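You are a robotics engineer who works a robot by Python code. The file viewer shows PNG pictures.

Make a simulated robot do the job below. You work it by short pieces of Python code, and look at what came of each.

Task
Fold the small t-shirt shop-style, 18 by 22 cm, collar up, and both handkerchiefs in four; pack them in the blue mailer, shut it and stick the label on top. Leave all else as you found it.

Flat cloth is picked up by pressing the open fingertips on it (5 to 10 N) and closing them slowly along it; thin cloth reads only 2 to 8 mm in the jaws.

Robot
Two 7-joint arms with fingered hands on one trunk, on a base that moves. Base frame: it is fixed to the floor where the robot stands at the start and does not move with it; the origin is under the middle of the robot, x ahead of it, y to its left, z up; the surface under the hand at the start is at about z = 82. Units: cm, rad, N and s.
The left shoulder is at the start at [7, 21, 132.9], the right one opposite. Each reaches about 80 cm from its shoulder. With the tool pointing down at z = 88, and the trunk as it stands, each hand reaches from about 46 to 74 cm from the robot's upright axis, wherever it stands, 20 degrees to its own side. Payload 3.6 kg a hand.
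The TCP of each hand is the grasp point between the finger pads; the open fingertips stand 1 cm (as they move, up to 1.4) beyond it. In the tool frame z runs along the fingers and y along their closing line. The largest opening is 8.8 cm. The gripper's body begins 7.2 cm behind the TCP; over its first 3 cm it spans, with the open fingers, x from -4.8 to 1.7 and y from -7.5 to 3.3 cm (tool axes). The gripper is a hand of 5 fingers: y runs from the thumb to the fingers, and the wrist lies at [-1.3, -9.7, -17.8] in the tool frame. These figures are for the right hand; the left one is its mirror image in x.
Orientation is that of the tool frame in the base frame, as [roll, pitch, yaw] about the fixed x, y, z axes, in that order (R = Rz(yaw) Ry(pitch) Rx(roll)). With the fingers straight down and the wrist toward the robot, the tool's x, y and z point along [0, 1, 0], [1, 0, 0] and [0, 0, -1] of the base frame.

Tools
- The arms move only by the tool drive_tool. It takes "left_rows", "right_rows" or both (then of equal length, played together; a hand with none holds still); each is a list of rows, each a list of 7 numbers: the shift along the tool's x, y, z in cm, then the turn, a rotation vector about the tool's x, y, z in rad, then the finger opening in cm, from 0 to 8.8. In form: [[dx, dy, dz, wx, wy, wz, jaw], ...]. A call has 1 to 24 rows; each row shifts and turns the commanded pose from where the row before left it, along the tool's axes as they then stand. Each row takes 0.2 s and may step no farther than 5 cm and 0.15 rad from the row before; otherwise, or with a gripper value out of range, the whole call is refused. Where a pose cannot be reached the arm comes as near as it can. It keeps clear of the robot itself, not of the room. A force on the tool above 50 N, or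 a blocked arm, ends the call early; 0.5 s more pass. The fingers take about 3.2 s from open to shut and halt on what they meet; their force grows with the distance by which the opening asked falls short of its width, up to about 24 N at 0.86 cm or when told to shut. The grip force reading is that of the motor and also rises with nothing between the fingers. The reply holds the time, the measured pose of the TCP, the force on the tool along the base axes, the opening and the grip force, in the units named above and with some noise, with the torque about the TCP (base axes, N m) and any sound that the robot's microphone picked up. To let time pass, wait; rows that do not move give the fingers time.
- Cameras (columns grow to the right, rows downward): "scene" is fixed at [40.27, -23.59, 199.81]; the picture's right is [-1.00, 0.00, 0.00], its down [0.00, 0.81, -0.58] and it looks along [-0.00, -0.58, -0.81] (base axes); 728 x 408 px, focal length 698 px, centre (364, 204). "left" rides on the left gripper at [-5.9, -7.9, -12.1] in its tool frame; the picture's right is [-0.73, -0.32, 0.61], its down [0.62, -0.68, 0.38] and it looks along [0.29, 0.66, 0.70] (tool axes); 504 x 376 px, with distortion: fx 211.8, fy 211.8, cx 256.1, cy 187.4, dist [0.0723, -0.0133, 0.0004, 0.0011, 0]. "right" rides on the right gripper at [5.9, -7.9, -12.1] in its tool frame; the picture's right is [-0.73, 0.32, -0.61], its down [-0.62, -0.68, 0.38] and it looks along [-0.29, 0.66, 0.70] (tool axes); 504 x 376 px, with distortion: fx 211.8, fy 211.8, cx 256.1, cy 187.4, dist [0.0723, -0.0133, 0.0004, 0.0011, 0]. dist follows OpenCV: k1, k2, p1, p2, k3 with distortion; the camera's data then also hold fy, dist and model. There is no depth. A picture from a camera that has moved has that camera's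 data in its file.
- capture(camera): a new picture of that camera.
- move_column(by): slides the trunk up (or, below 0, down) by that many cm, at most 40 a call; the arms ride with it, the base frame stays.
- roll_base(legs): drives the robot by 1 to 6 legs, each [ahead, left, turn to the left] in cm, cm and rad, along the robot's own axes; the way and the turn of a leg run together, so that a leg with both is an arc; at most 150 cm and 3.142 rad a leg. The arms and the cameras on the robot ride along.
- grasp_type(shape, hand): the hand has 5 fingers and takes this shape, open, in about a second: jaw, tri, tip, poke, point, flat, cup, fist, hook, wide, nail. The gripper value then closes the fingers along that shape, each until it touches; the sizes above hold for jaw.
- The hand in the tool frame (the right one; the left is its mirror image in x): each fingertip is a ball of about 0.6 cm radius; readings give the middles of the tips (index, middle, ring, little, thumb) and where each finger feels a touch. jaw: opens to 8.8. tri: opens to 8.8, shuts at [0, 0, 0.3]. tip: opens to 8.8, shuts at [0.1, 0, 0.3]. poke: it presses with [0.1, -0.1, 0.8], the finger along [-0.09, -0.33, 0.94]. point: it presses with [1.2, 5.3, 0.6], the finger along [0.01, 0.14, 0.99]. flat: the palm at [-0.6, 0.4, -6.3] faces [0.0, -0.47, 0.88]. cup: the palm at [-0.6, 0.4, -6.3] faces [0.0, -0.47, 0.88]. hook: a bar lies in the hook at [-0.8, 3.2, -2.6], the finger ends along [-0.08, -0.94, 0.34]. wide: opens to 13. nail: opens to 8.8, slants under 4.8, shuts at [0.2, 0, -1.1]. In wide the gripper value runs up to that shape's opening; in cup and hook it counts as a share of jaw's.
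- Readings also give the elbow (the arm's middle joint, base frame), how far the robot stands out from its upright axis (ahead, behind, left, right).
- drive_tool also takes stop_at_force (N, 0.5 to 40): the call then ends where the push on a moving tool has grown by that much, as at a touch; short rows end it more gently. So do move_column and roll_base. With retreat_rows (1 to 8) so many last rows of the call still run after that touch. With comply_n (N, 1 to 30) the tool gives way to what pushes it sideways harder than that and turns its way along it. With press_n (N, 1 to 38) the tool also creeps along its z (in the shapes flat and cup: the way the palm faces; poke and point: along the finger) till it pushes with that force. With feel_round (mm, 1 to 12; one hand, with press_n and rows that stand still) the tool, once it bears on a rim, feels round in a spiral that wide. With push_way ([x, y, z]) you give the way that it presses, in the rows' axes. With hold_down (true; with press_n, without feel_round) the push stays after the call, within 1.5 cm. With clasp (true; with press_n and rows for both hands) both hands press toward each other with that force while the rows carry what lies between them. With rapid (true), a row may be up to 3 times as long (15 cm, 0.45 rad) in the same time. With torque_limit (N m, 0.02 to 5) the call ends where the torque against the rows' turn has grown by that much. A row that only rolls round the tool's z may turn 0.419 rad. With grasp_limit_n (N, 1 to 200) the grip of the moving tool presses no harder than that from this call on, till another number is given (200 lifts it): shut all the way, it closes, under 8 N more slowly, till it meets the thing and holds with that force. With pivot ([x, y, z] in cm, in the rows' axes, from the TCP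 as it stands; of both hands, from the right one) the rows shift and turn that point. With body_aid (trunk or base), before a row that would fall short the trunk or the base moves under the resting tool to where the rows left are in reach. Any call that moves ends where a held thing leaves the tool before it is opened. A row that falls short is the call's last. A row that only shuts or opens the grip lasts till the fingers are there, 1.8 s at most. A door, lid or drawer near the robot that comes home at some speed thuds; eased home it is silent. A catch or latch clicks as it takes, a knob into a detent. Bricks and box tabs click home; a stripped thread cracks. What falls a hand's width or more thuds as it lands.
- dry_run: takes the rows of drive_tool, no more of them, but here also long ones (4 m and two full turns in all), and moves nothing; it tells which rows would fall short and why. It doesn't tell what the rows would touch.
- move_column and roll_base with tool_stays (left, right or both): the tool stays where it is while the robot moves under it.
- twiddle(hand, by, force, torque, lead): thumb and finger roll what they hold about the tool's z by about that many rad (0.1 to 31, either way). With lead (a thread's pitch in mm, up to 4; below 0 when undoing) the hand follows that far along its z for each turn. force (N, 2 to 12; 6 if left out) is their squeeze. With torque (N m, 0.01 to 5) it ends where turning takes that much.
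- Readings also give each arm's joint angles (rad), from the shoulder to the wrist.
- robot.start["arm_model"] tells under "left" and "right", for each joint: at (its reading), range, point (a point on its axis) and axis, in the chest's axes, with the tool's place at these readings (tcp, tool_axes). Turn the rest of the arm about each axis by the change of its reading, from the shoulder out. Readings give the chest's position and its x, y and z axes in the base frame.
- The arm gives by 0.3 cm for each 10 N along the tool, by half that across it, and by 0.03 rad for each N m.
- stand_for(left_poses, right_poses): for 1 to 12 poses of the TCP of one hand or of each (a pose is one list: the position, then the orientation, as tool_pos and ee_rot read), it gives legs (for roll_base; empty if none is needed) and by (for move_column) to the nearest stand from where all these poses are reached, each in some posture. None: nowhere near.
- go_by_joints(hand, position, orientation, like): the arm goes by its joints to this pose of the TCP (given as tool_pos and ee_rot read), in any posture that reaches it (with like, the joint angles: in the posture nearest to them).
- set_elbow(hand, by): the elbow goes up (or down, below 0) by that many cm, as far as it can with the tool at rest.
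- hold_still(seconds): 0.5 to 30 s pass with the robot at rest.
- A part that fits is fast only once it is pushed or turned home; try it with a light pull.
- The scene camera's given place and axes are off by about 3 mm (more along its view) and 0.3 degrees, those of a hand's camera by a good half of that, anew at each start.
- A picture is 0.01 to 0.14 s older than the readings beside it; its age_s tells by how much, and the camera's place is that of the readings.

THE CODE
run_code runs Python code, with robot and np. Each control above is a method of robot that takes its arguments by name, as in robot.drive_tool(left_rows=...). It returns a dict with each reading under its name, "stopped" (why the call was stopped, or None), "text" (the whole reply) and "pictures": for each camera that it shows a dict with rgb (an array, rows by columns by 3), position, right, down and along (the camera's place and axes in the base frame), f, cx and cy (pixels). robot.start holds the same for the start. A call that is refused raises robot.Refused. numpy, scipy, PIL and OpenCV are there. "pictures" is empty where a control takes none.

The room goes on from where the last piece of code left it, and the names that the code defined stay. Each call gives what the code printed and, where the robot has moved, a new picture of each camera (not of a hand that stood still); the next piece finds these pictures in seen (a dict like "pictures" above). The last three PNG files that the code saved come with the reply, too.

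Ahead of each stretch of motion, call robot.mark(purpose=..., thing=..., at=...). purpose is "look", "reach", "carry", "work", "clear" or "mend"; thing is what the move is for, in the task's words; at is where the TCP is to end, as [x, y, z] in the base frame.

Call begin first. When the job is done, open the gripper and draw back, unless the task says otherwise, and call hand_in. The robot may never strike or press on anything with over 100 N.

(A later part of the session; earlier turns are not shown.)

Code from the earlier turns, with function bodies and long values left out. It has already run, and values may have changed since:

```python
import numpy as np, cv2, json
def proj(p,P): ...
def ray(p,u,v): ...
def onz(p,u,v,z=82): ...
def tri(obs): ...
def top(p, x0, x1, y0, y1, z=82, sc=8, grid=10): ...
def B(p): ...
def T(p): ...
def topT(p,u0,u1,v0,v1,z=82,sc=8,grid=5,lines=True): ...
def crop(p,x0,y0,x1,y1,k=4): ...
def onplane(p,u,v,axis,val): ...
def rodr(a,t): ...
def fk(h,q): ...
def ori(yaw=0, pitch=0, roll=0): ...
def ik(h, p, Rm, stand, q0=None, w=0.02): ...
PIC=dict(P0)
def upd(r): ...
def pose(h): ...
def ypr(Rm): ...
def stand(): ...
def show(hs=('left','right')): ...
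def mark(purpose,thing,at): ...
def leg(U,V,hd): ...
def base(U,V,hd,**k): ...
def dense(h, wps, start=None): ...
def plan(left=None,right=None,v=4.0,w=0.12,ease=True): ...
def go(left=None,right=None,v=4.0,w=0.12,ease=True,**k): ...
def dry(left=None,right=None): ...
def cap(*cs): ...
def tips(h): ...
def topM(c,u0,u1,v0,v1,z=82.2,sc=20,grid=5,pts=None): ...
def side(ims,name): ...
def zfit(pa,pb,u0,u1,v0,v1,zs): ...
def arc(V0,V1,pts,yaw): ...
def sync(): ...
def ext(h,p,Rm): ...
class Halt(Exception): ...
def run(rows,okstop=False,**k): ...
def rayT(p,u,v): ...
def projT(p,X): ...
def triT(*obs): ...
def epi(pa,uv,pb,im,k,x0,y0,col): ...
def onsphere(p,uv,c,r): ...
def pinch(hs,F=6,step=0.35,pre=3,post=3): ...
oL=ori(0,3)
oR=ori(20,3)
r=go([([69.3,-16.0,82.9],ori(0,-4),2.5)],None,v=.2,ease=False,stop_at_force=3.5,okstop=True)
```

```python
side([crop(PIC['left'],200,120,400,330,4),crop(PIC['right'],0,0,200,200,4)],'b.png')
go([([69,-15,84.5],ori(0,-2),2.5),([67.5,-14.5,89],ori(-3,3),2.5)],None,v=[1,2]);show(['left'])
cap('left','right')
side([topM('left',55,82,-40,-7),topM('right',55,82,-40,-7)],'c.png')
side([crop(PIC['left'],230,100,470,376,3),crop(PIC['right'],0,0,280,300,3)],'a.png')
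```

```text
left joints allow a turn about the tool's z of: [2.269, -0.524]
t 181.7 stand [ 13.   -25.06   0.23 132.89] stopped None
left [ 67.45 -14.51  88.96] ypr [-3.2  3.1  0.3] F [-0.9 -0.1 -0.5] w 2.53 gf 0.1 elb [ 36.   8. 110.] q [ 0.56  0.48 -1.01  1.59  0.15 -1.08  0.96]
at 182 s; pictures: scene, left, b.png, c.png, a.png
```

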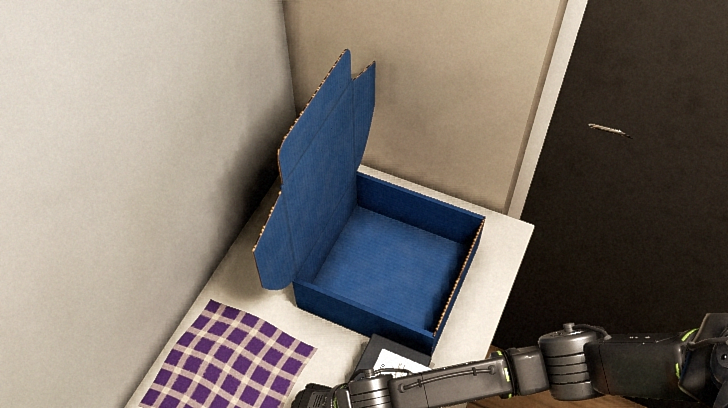

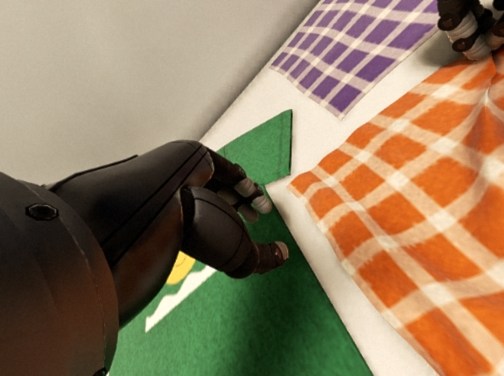

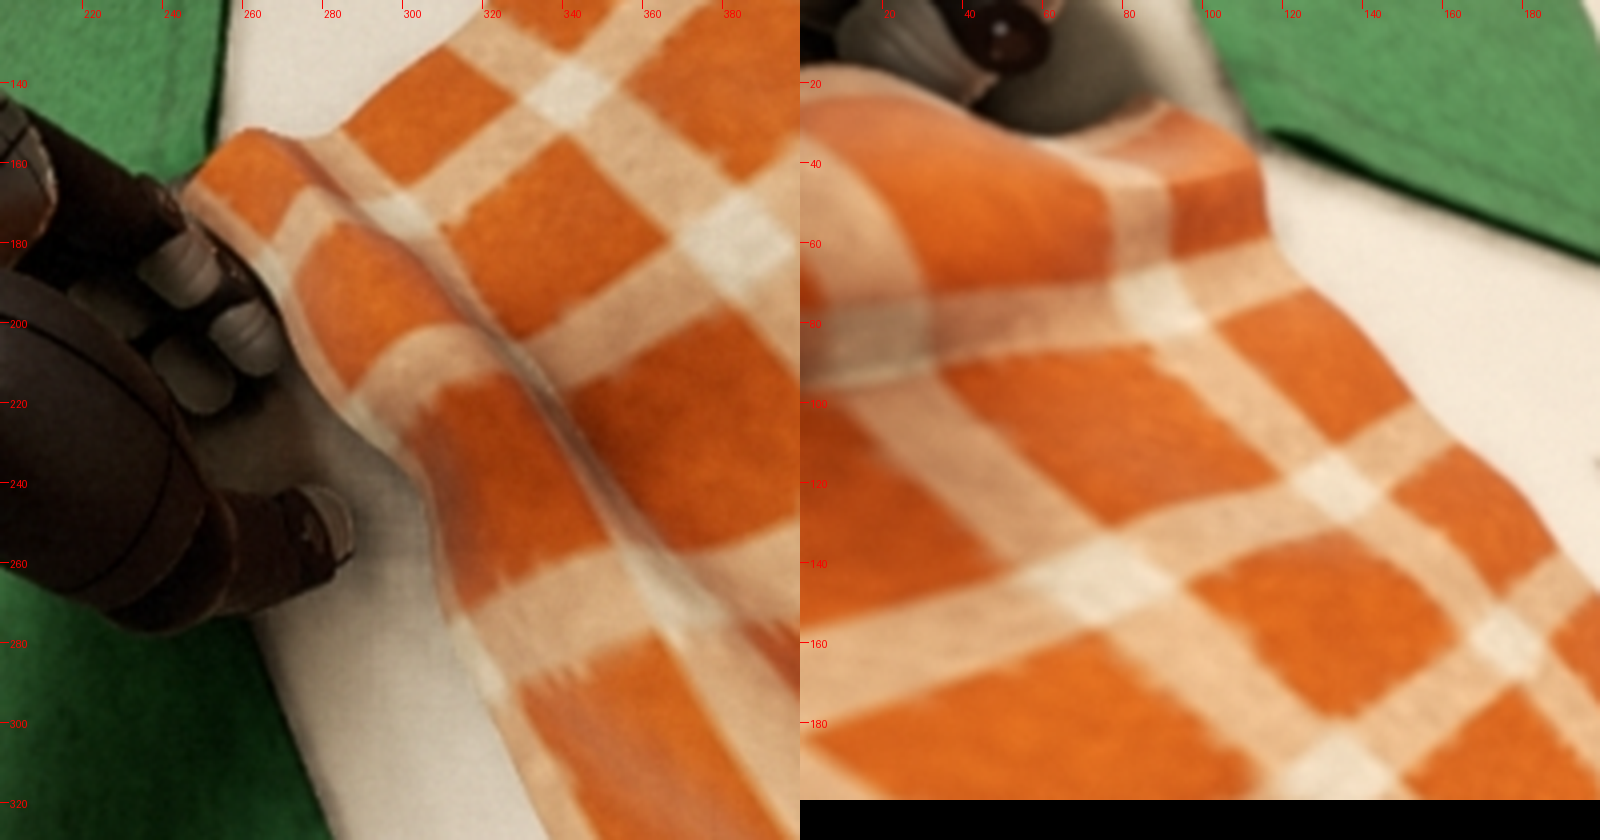

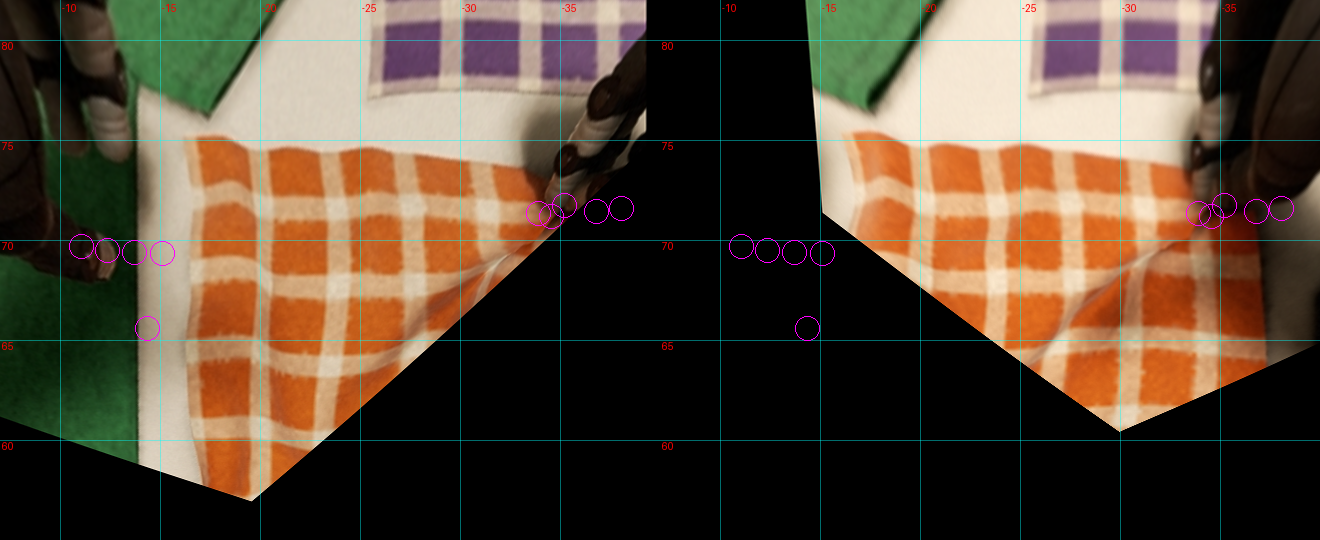

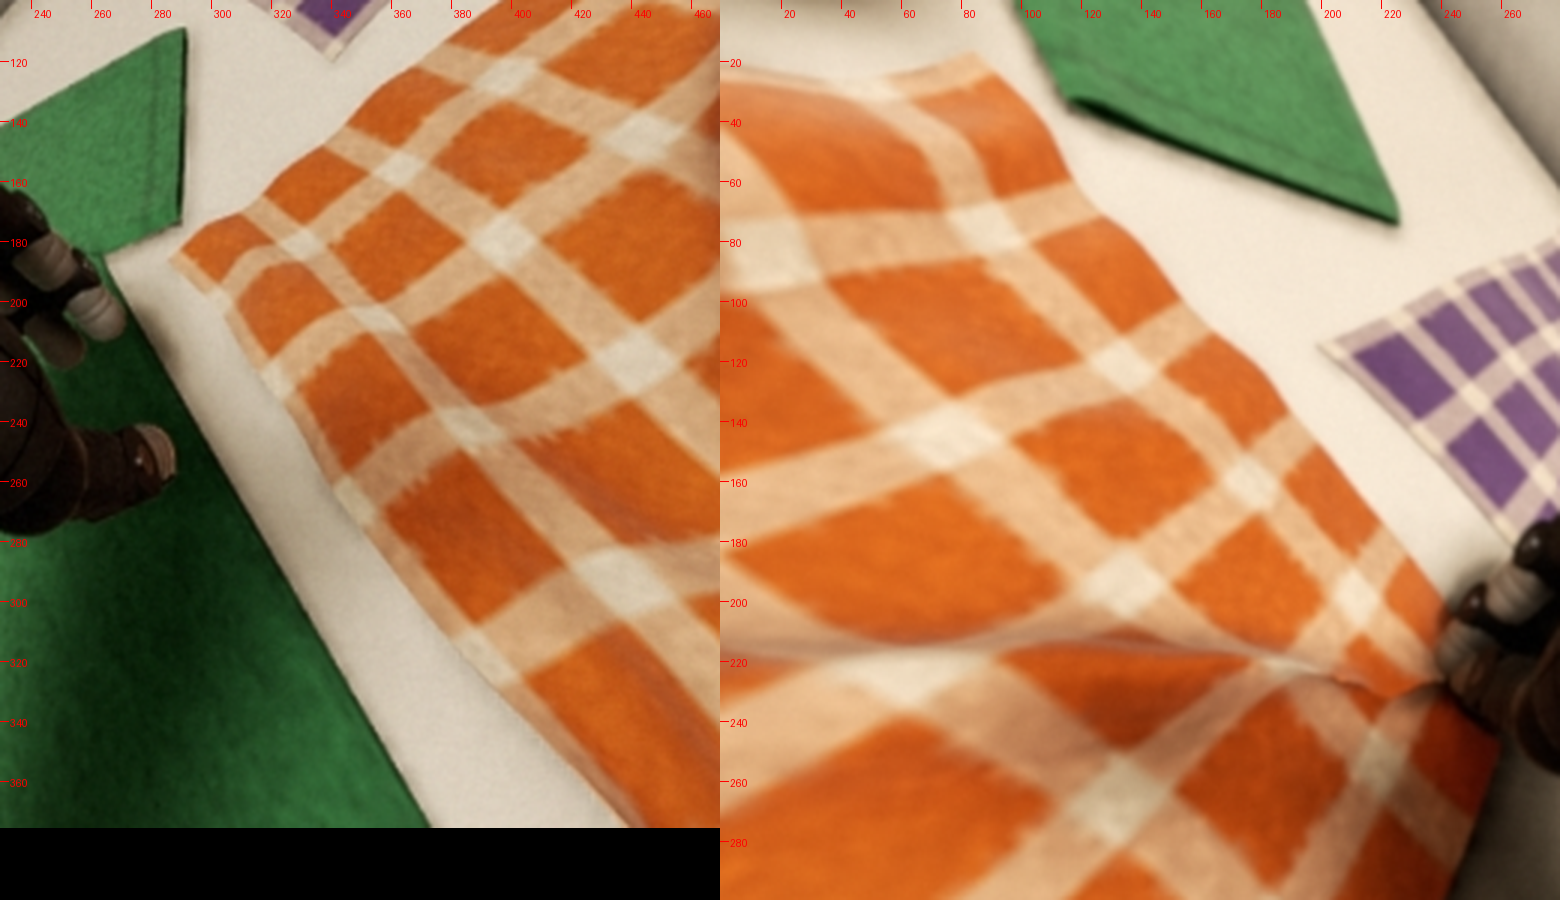

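```python
oL=ori(-10,3)
mark('reach','orange handkerchief',[72.4,-19.2,83])
go([([72,-18.9,86],oL,2.6),([72.35,-19.2,83.5],oL,2.6)],None,v=[2.2,1.2])
r=pinch(['left'],F=7)
cap('left','right')
side([crop(PIC['left'],200,130,400,330,4),crop(PIC['right'],0,0,200,200,4)],'b.png')
```

```text
left joints allow a turn about the tool's z of: [0.524, -1.222]
left joints allow a turn about the tool's z of: [0.524, -1.047]
t 188.0 stand [ 13.   -25.06   0.23 132.89] stopped None
left [ 72.45 -19.3   82.86] ypr [-9.9  3.4 -0.4] F [-0.4 -2.   6.6] w 0.35 gf 23.2 elb [ 40.   0. 110.] q [ 0.65  0.23 -1.06  1.06  0.19 -0.75  0.81]
[[-0.41, 0.6, 0.23], [0.89, 0.63, 0.13], [2.3, 0.4, -0.03], [3.57, 0.63, -1.06], [0.17, 0.24, -0.09]] []
at 188 s; pictures: scene, left, b.png
```

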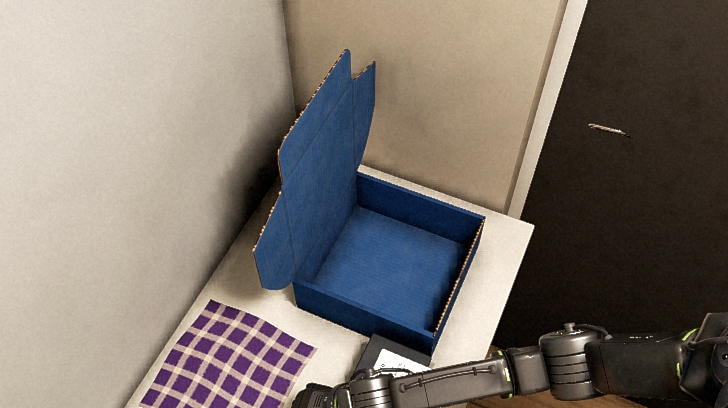

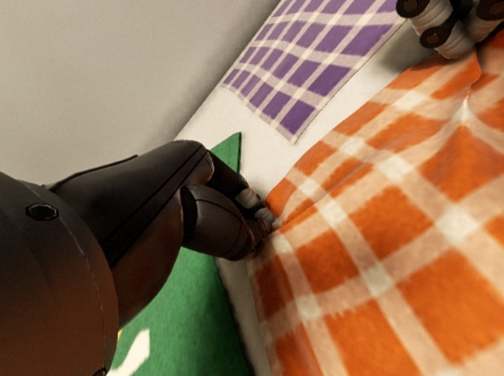

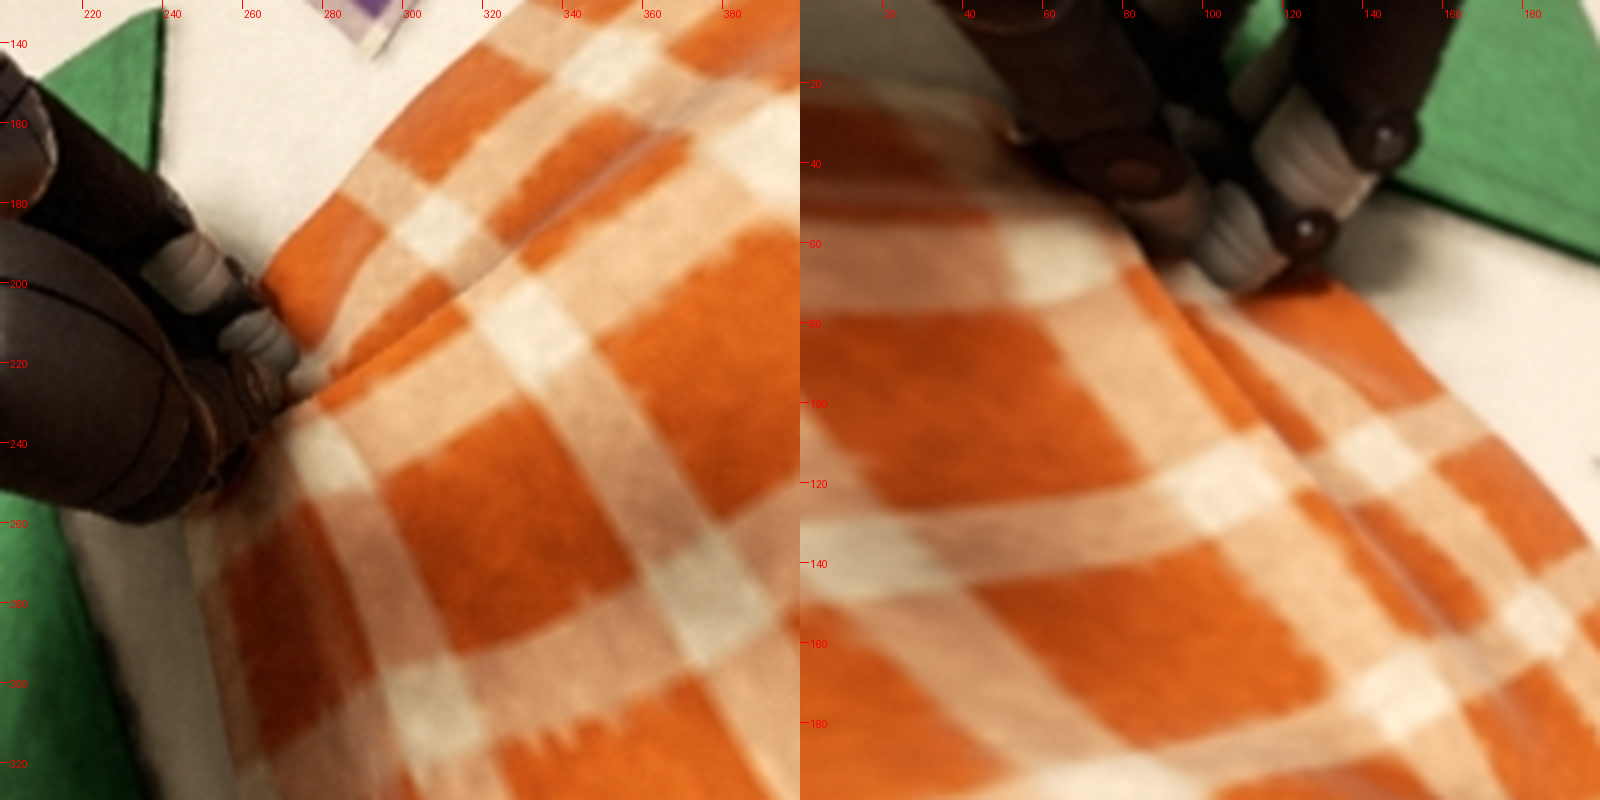

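```python
mark('work','orange handkerchief',[72,-19.2,106])
go([([72.2,-19.3,88],ori(-10,6),0)],[([71.3,-34.7,88.2],ori(7,6),0)],v=1.4);show()
cap('left','right')
side([crop(PIC['left'],200,0,504,376,3),crop(PIC['right'],0,0,290,376,3)],'b.png')
```

```text
left joints allow a turn about the tool's z of: [0.698, -1.047]|right joints allow a turn about the tool's z of: [1.047, -1.745]
t 189.9 stand [ 13.   -25.06   0.23 132.89] stopped None
left [ 72.16 -19.28  87.72] ypr [-9.9  5.6  0.2] F [-0.7 -1.4 -1.6] w 0.0 gf 24.0 elb [ 39.   3. 110.] q [ 0.64  0.3  -1.03  1.3   0.17 -0.9   0.82]
right [ 71.31 -34.68  88.16] ypr [6.9 6.1 0.2] F [ 0.2  0.3 -0.4] w 0.11 gf 23.8 elb [ 35. -53. 107.] q [ 0.45  0.3  -0.72  1.43  0.09 -0.95  0.64]
at 190 s; pictures: scene, right, left, b.png
```

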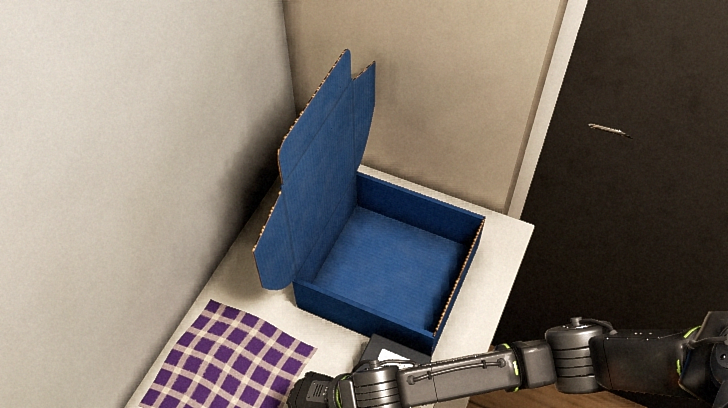

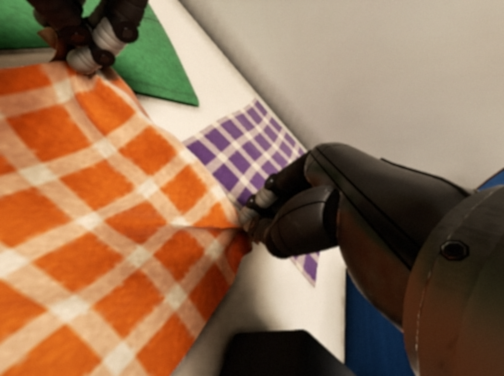

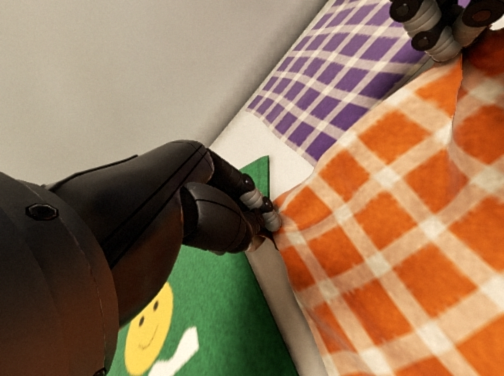

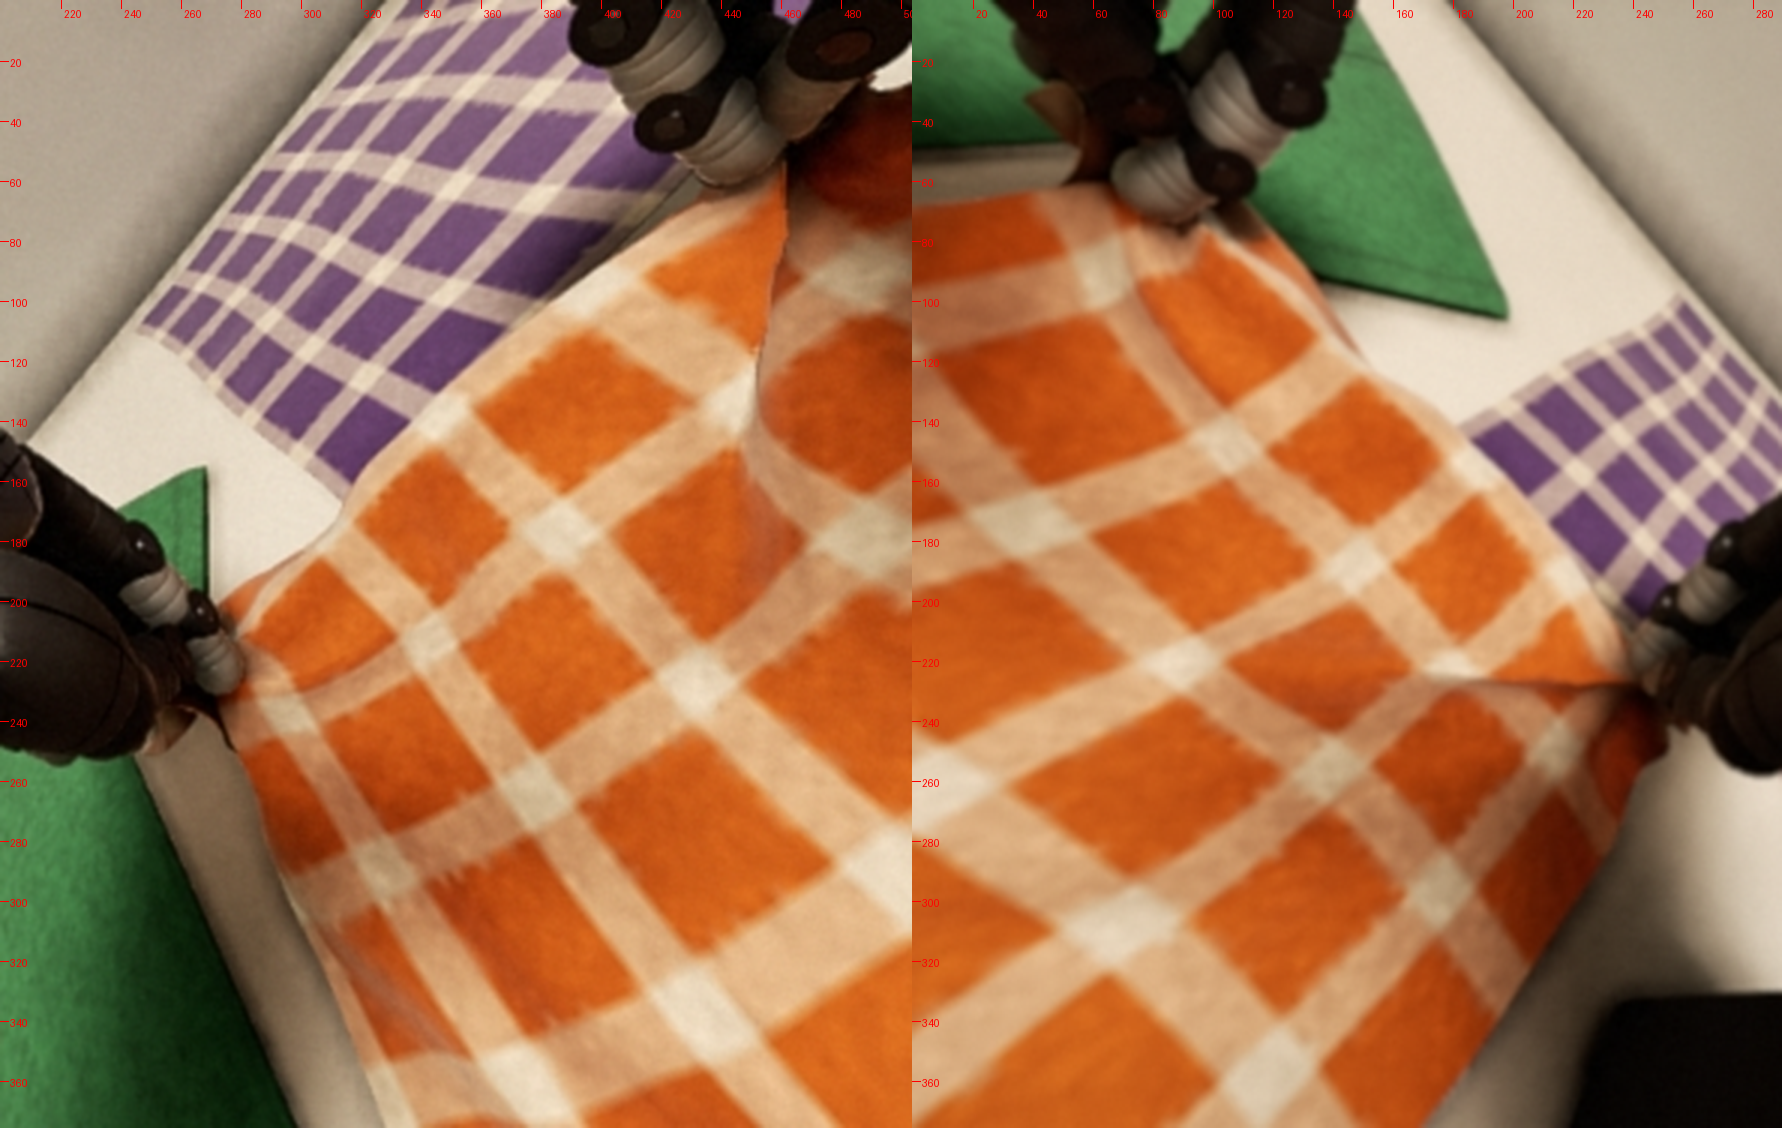

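```python
pts=[(72,96,16),(73.5,103.5,26),(74.5,102.5,26),(72.5,99,22),(67,93.5,16),(62,89.7,12),(59.5,88.3,10)]
Lw=[([u,-19.4,z],ori(-12,p),0) for u,z,p in pts]
Rw=[([u-.3,-34.8,z],ori(5,p),0) for u,z,p in pts]
go(Lw[:2],Rw[:2],v=2.4,w=.1);show()
cap('left','right');PA=dict(PIC)
side([crop(PIC['left'],130,0,504,376,2),crop(PIC['right'],0,0,380,376,2)],'a.png')
go(Lw[2:],Rw[2:],v=2.2,w=.1);show()
cap('left','right')
side([topM('left',52,82,-43,-10),topM('right',52,82,-43,-10)],'c.png')
side([crop(PIC['left'],200,0,504,330,3),crop(PIC['right'],0,0,290,330,3)],'b.png')
```

```text
left joints allow a turn about the tool's z of: [1.047, -0.873]|right joints allow a turn about the tool's z of: [0.873, -4.014]
t 192.2 stand [ 13.   -25.06   0.23 132.87] stopped None
left [ 73.47 -19.35 103.5 ] ypr [-12.   25.9  -0.1] F [-0.3 -1.8 -1.3] w 0.0 gf 24.0 elb [ 39.   7. 111.] q [ 0.65  0.46 -0.93  1.77 -0.   -0.98  0.89]
right [ 73.15 -34.71 103.51] ypr [ 5.2 26.  -0.4] F [-0.8  1.1  0. ] w 0.09 gf 24.7 elb [ 35. -56. 107.] q [ 0.44  0.37 -0.65  1.83 -0.11 -1.06  0.73]
left joints allow a turn about the tool's z of: [1.047, -0.873]|right joints allow a turn about the tool's z of: [0.873, -4.538]
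t 196.5 stand [ 13.   -25.06   0.23 132.85] stopped None
left [ 59.56 -19.4   88.25] ypr [-12.2  10.4   0.3] F [-0.2 -1.1 -1.6] w 0.0 gf 23.7 elb [ 31.   9. 107.] q [ 0.35  0.5  -1.06  1.83 -0.13 -1.03  1.01]
right [ 59.25 -34.81  88.27] ypr [ 5.1 10.5 -0. ] F [0.5 0.5 0. ] w 0.11 gf 24.4 elb [ 25. -57. 104.] q [ 0.08  0.43 -0.72  1.89 -0.21 -1.03  0.84]
at 197 s; pictures: scene, right, left, a.png, c.png, b.png
```

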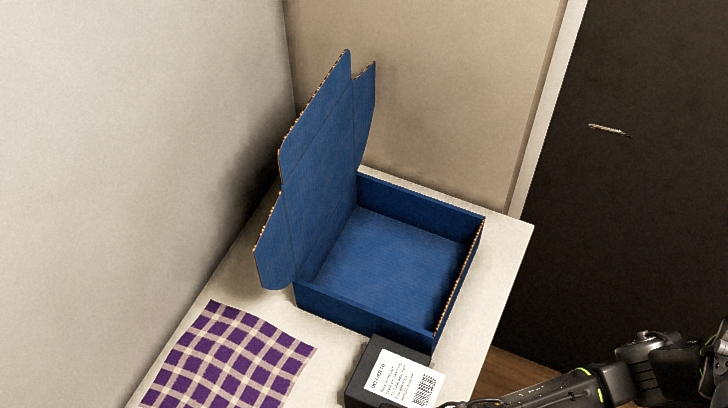

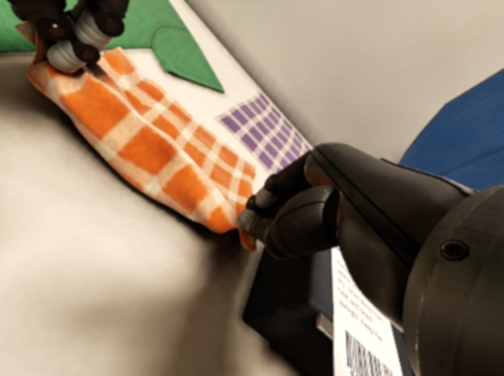

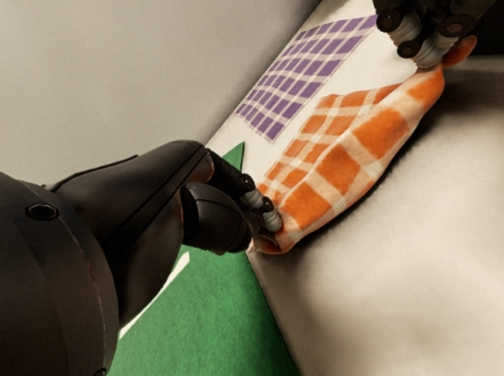

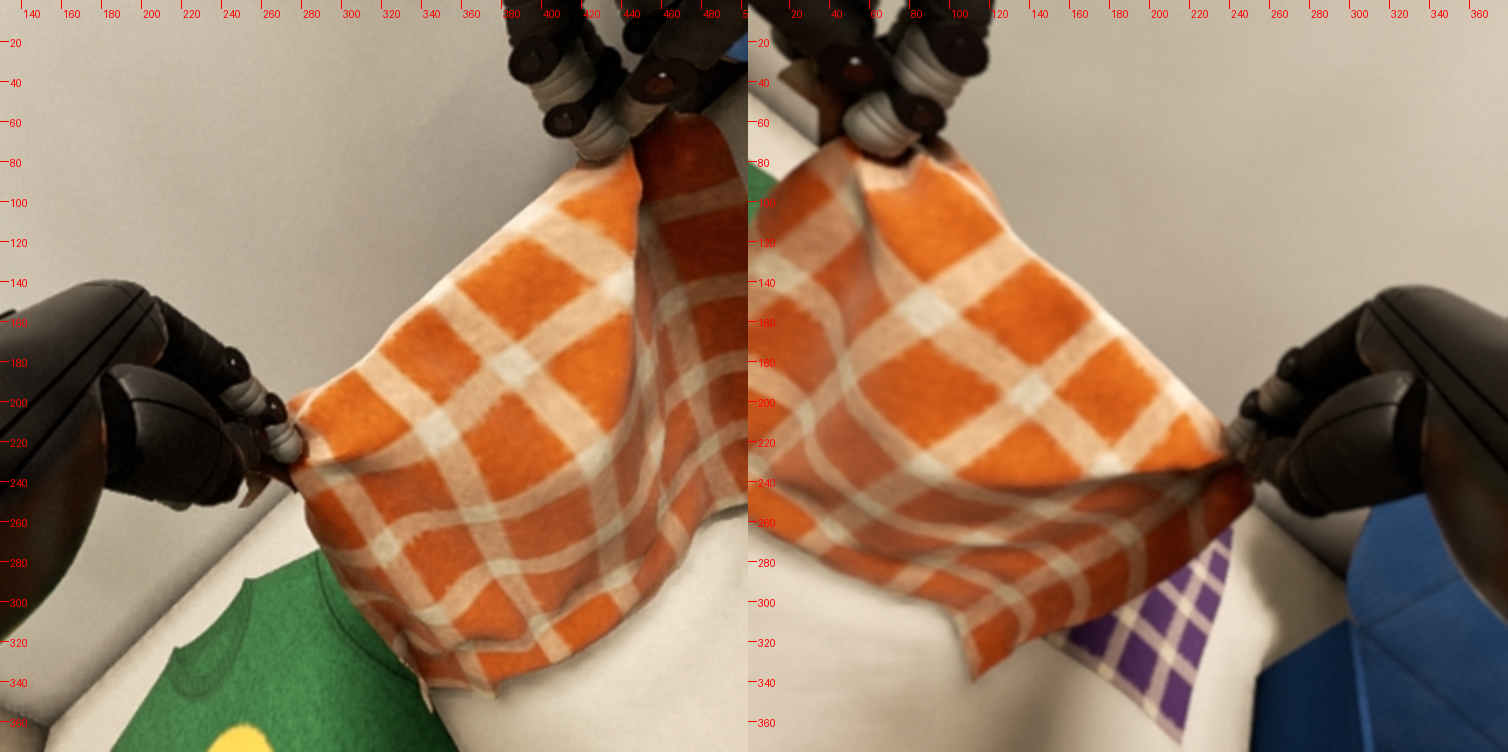

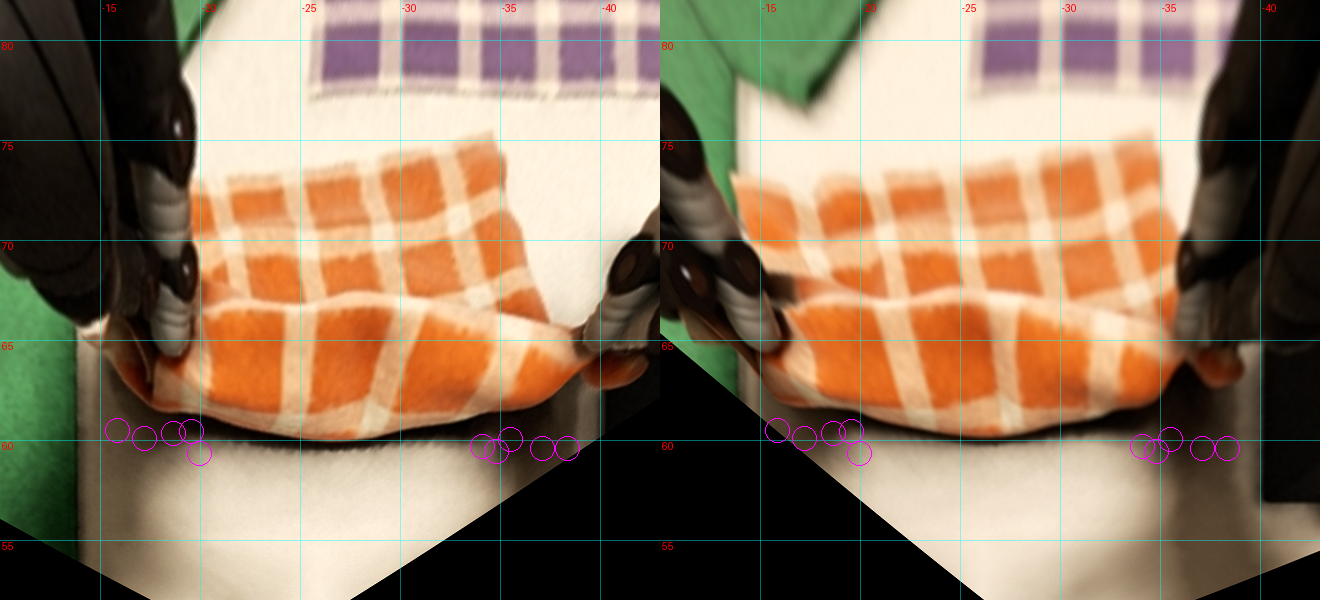

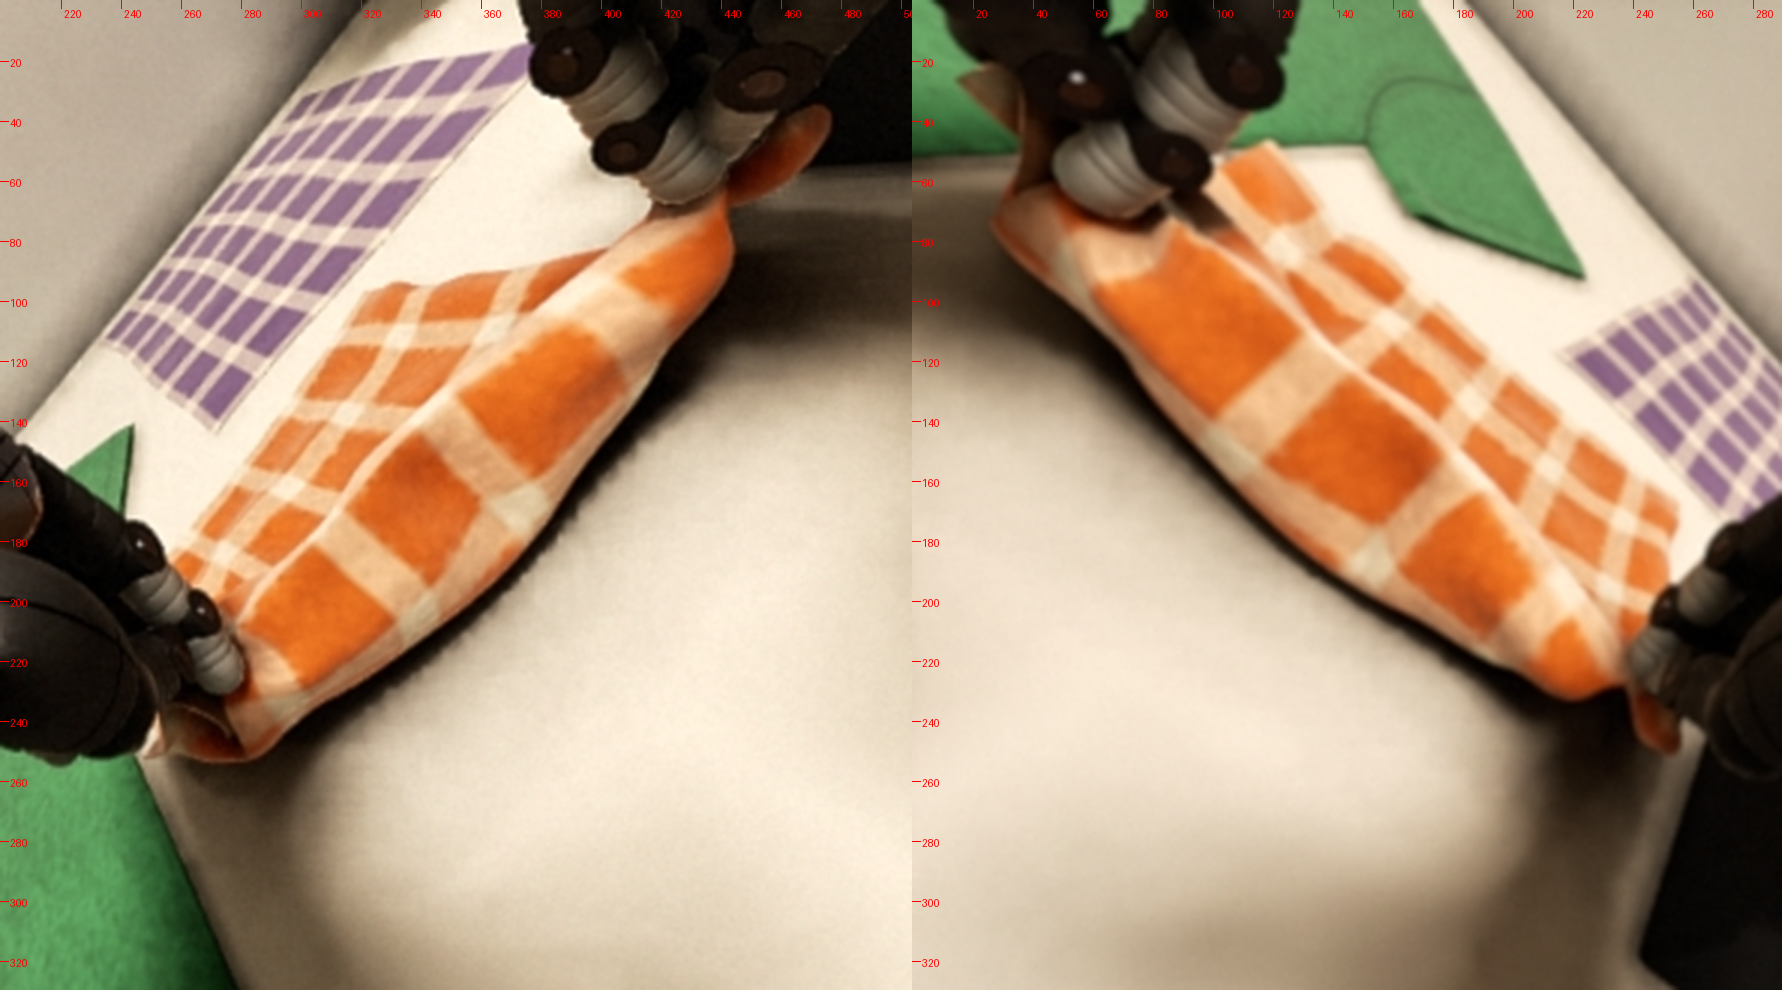

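```python
Lw=[([62,-18.8,89],ori(-9,18),0),([65.8,-18.2,87.8],ori(-6,26),0),([67.9,-18.0,85.8],ori(-4,30),0),([68,-18.0,84.4],ori(-4,28),0)]
Rw=[([62.8,-34.1,89],ori(8,18),0),([67.6,-33.3,87.8],ori(11,26),0),([70,-33.1,85.8],ori(13,30),0),([70.1,-33.1,84.4],ori(13,28),0)]
go(Lw,Rw,v=[1.8,1.6,1.2,.8],w=.1);show()
cap('left','right')
side([topM('left',55,82,-43,-10),topM('right',55,82,-43,-10)],'c.png')
side([crop(PIC['left'],200,0,504,376,3),crop(PIC['right'],0,0,290,376,3)],'b.png')
```

```text
left joints allow a turn about the tool's z of: [5.76, -1.047]|right joints allow a turn about the tool's z of: [0.698, -5.585]
t 199.2 stand [ 13.   -25.06   0.23 132.87] stopped None
left [ 68.04 -18.02  84.35] ypr [-4.2 27.9 -0.1] F [-0.4 -0.5 -1.5] w 0.0 gf 23.9 elb [ 31.   3. 105.] q [ 0.31  0.32 -0.94  1.38 -0.72 -0.7   1.42]
right [ 70.11 -33.17  84.31] ypr [12.7 27.6  0.1] F [-0.8  0.4  0.2] w 0.09 gf 24.5 elb [ 30. -52. 104.] q [ 0.23  0.26 -0.66  1.33 -0.53 -0.4   0.98]
at 199 s; pictures: scene, right, left, c.png, b.png
```

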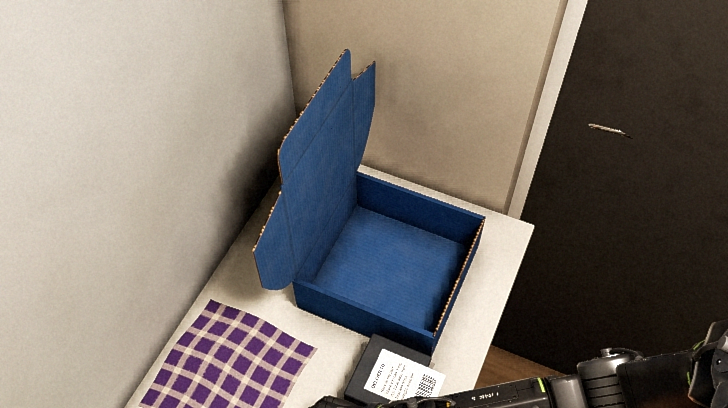

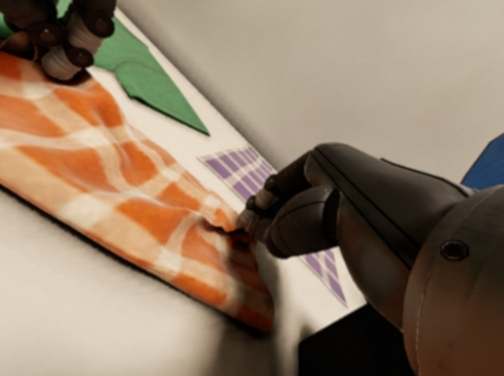

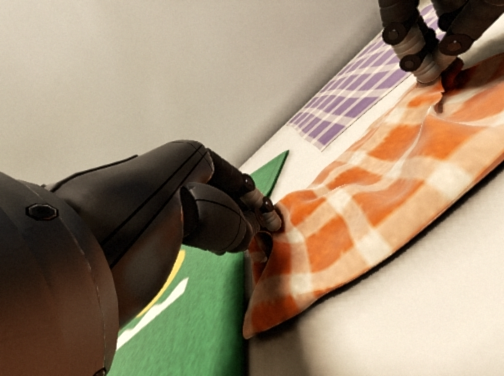

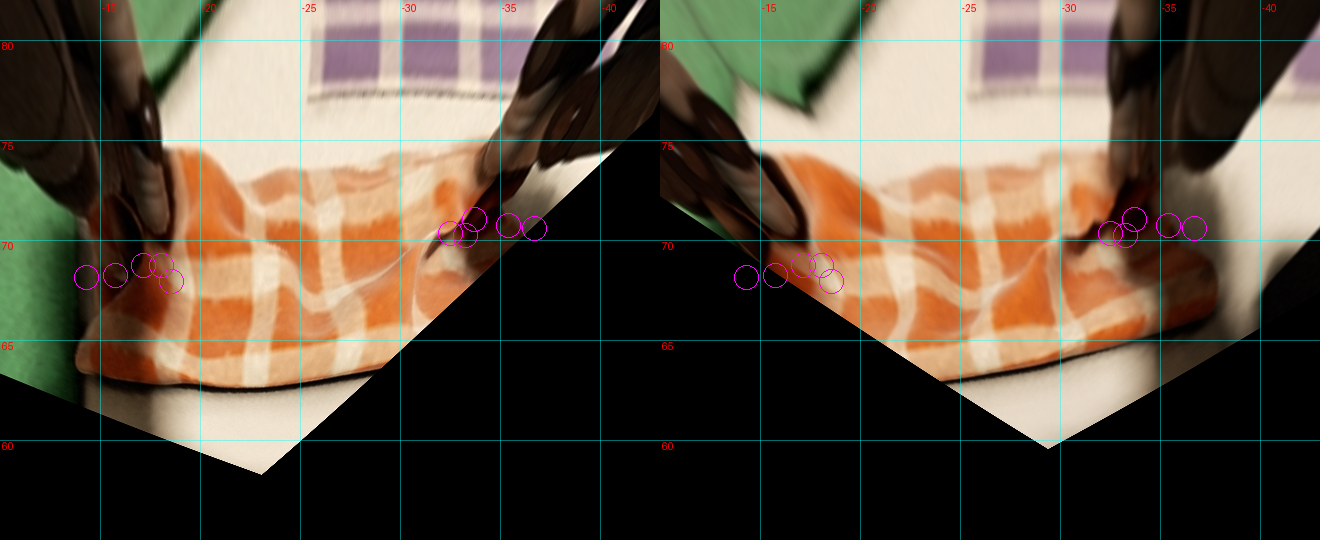

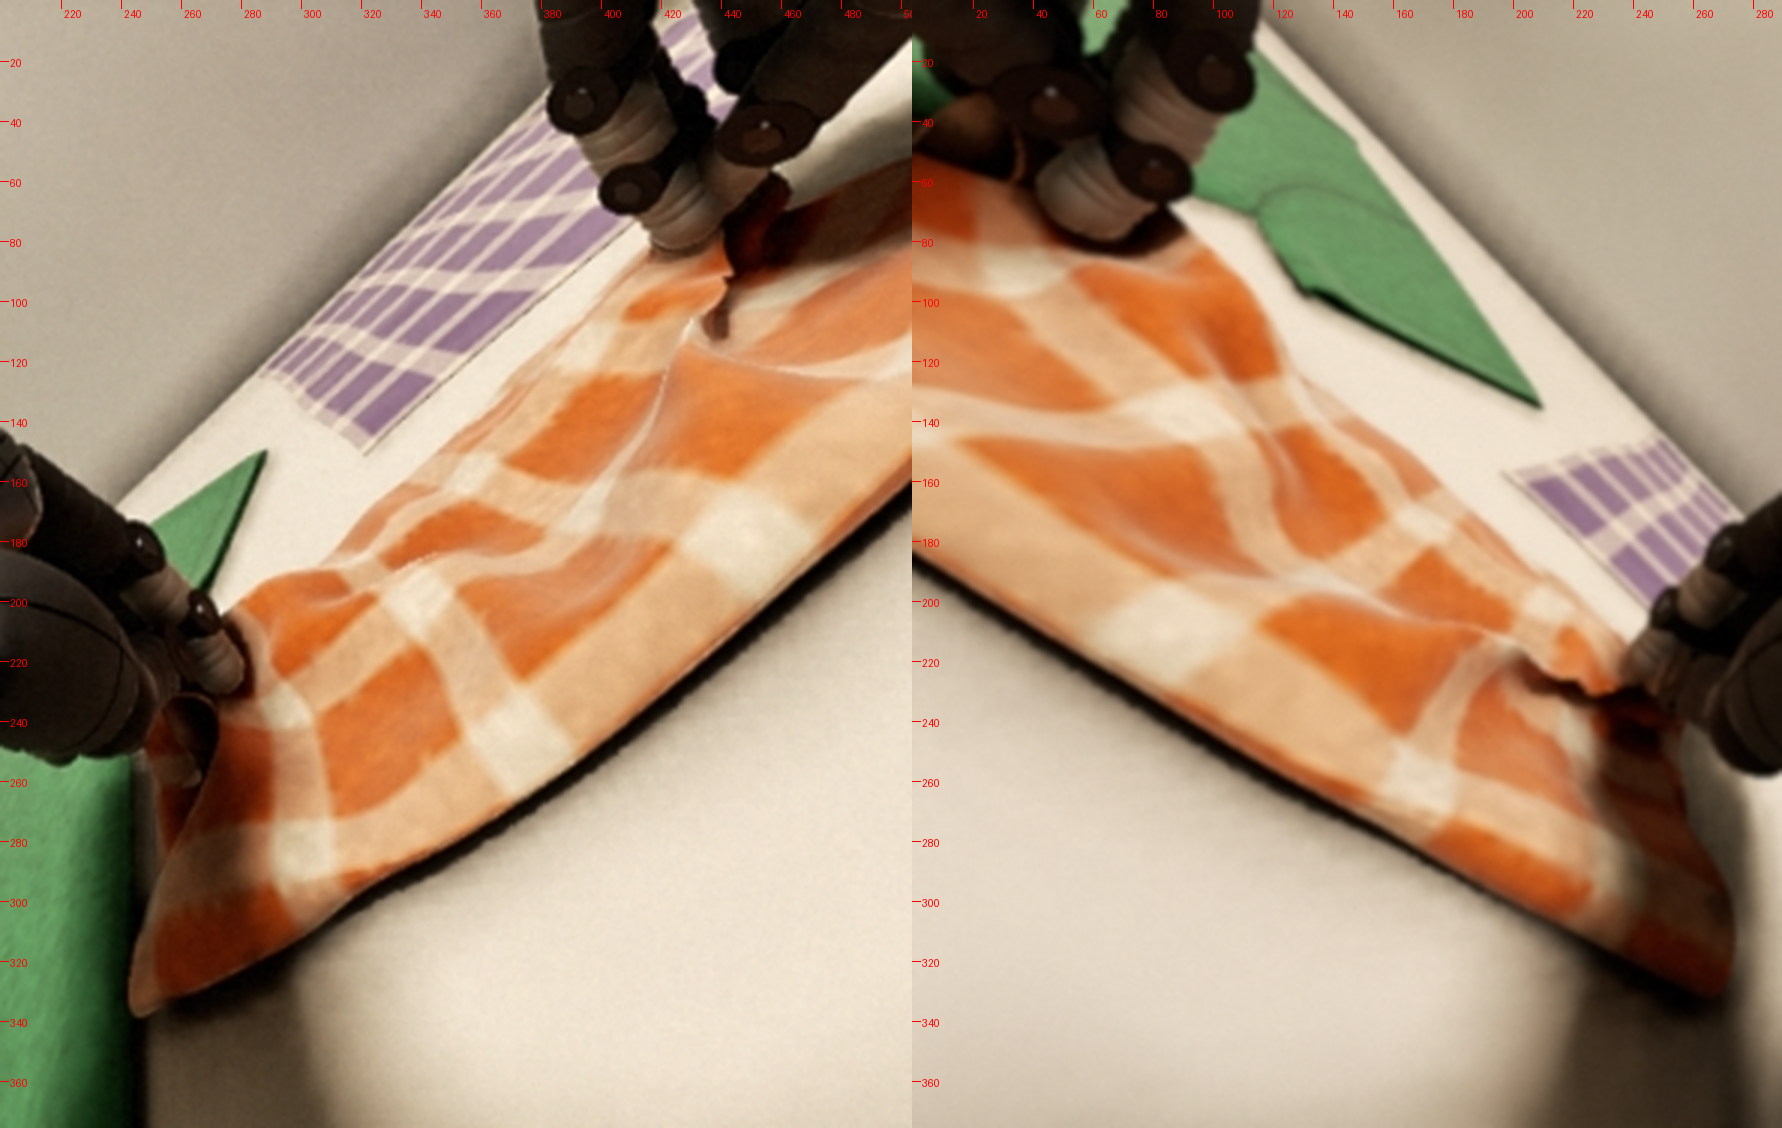

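```python
mark('clear','orange handkerchief',[64,-17,92])
go([([68.1,-18,84.4],ori(-4,24),1.2),([68.2,-18,84.9],ori(-4,20),2.4),([68,-18,87.5],ori(-6,14),2.6),([63,-17,92],ori(-12,8),3)],
   [([70.2,-33.1,84.4],ori(13,24),1.2),([70.3,-33.1,84.9],ori(13,20),2.4),([70,-33.1,87.5],ori(11,14),2.6),([64,-34,92],ori(8,8),3)],v=[.05,.25,1.5,3],w=.04*np.ones(1)[0]+.02,ease=False);show()
cap('left','right')
side([topM('left',55,82,-43,-10),topM('right',55,82,-43,-10)],'c.png')
side([crop(PIC['left'],230,30,504,330,3),crop(PIC['right'],0,30,290,330,3)],'b.png')
```

```text
left joints allow a turn about the tool's z of: [3.84, -0.873]|right joints allow a turn about the tool's z of: [0.698, -3.84]
t 202.1 stand [ 13.   -25.06   0.23 132.89] stopped None
left [ 62.97 -17.03  91.99] ypr [-11.9   8.   -0.2] F [-1.  -1.2 -0.6] w 2.95 gf 0.1 elb [ 34.  10. 109.] q [ 0.46  0.56 -1.01  1.85  0.09 -1.08  0.92]
right [ 64.01 -33.99  91.94] ypr [8.  7.9 0.1] F [0.1 0.6 0. ] w 2.99 gf 0.1 elb [ 32. -58. 107.] q [ 0.34  0.47 -0.83  1.83  0.03 -1.12  0.82]
at 202 s; pictures: scene, right, left, c.png, b.png
```

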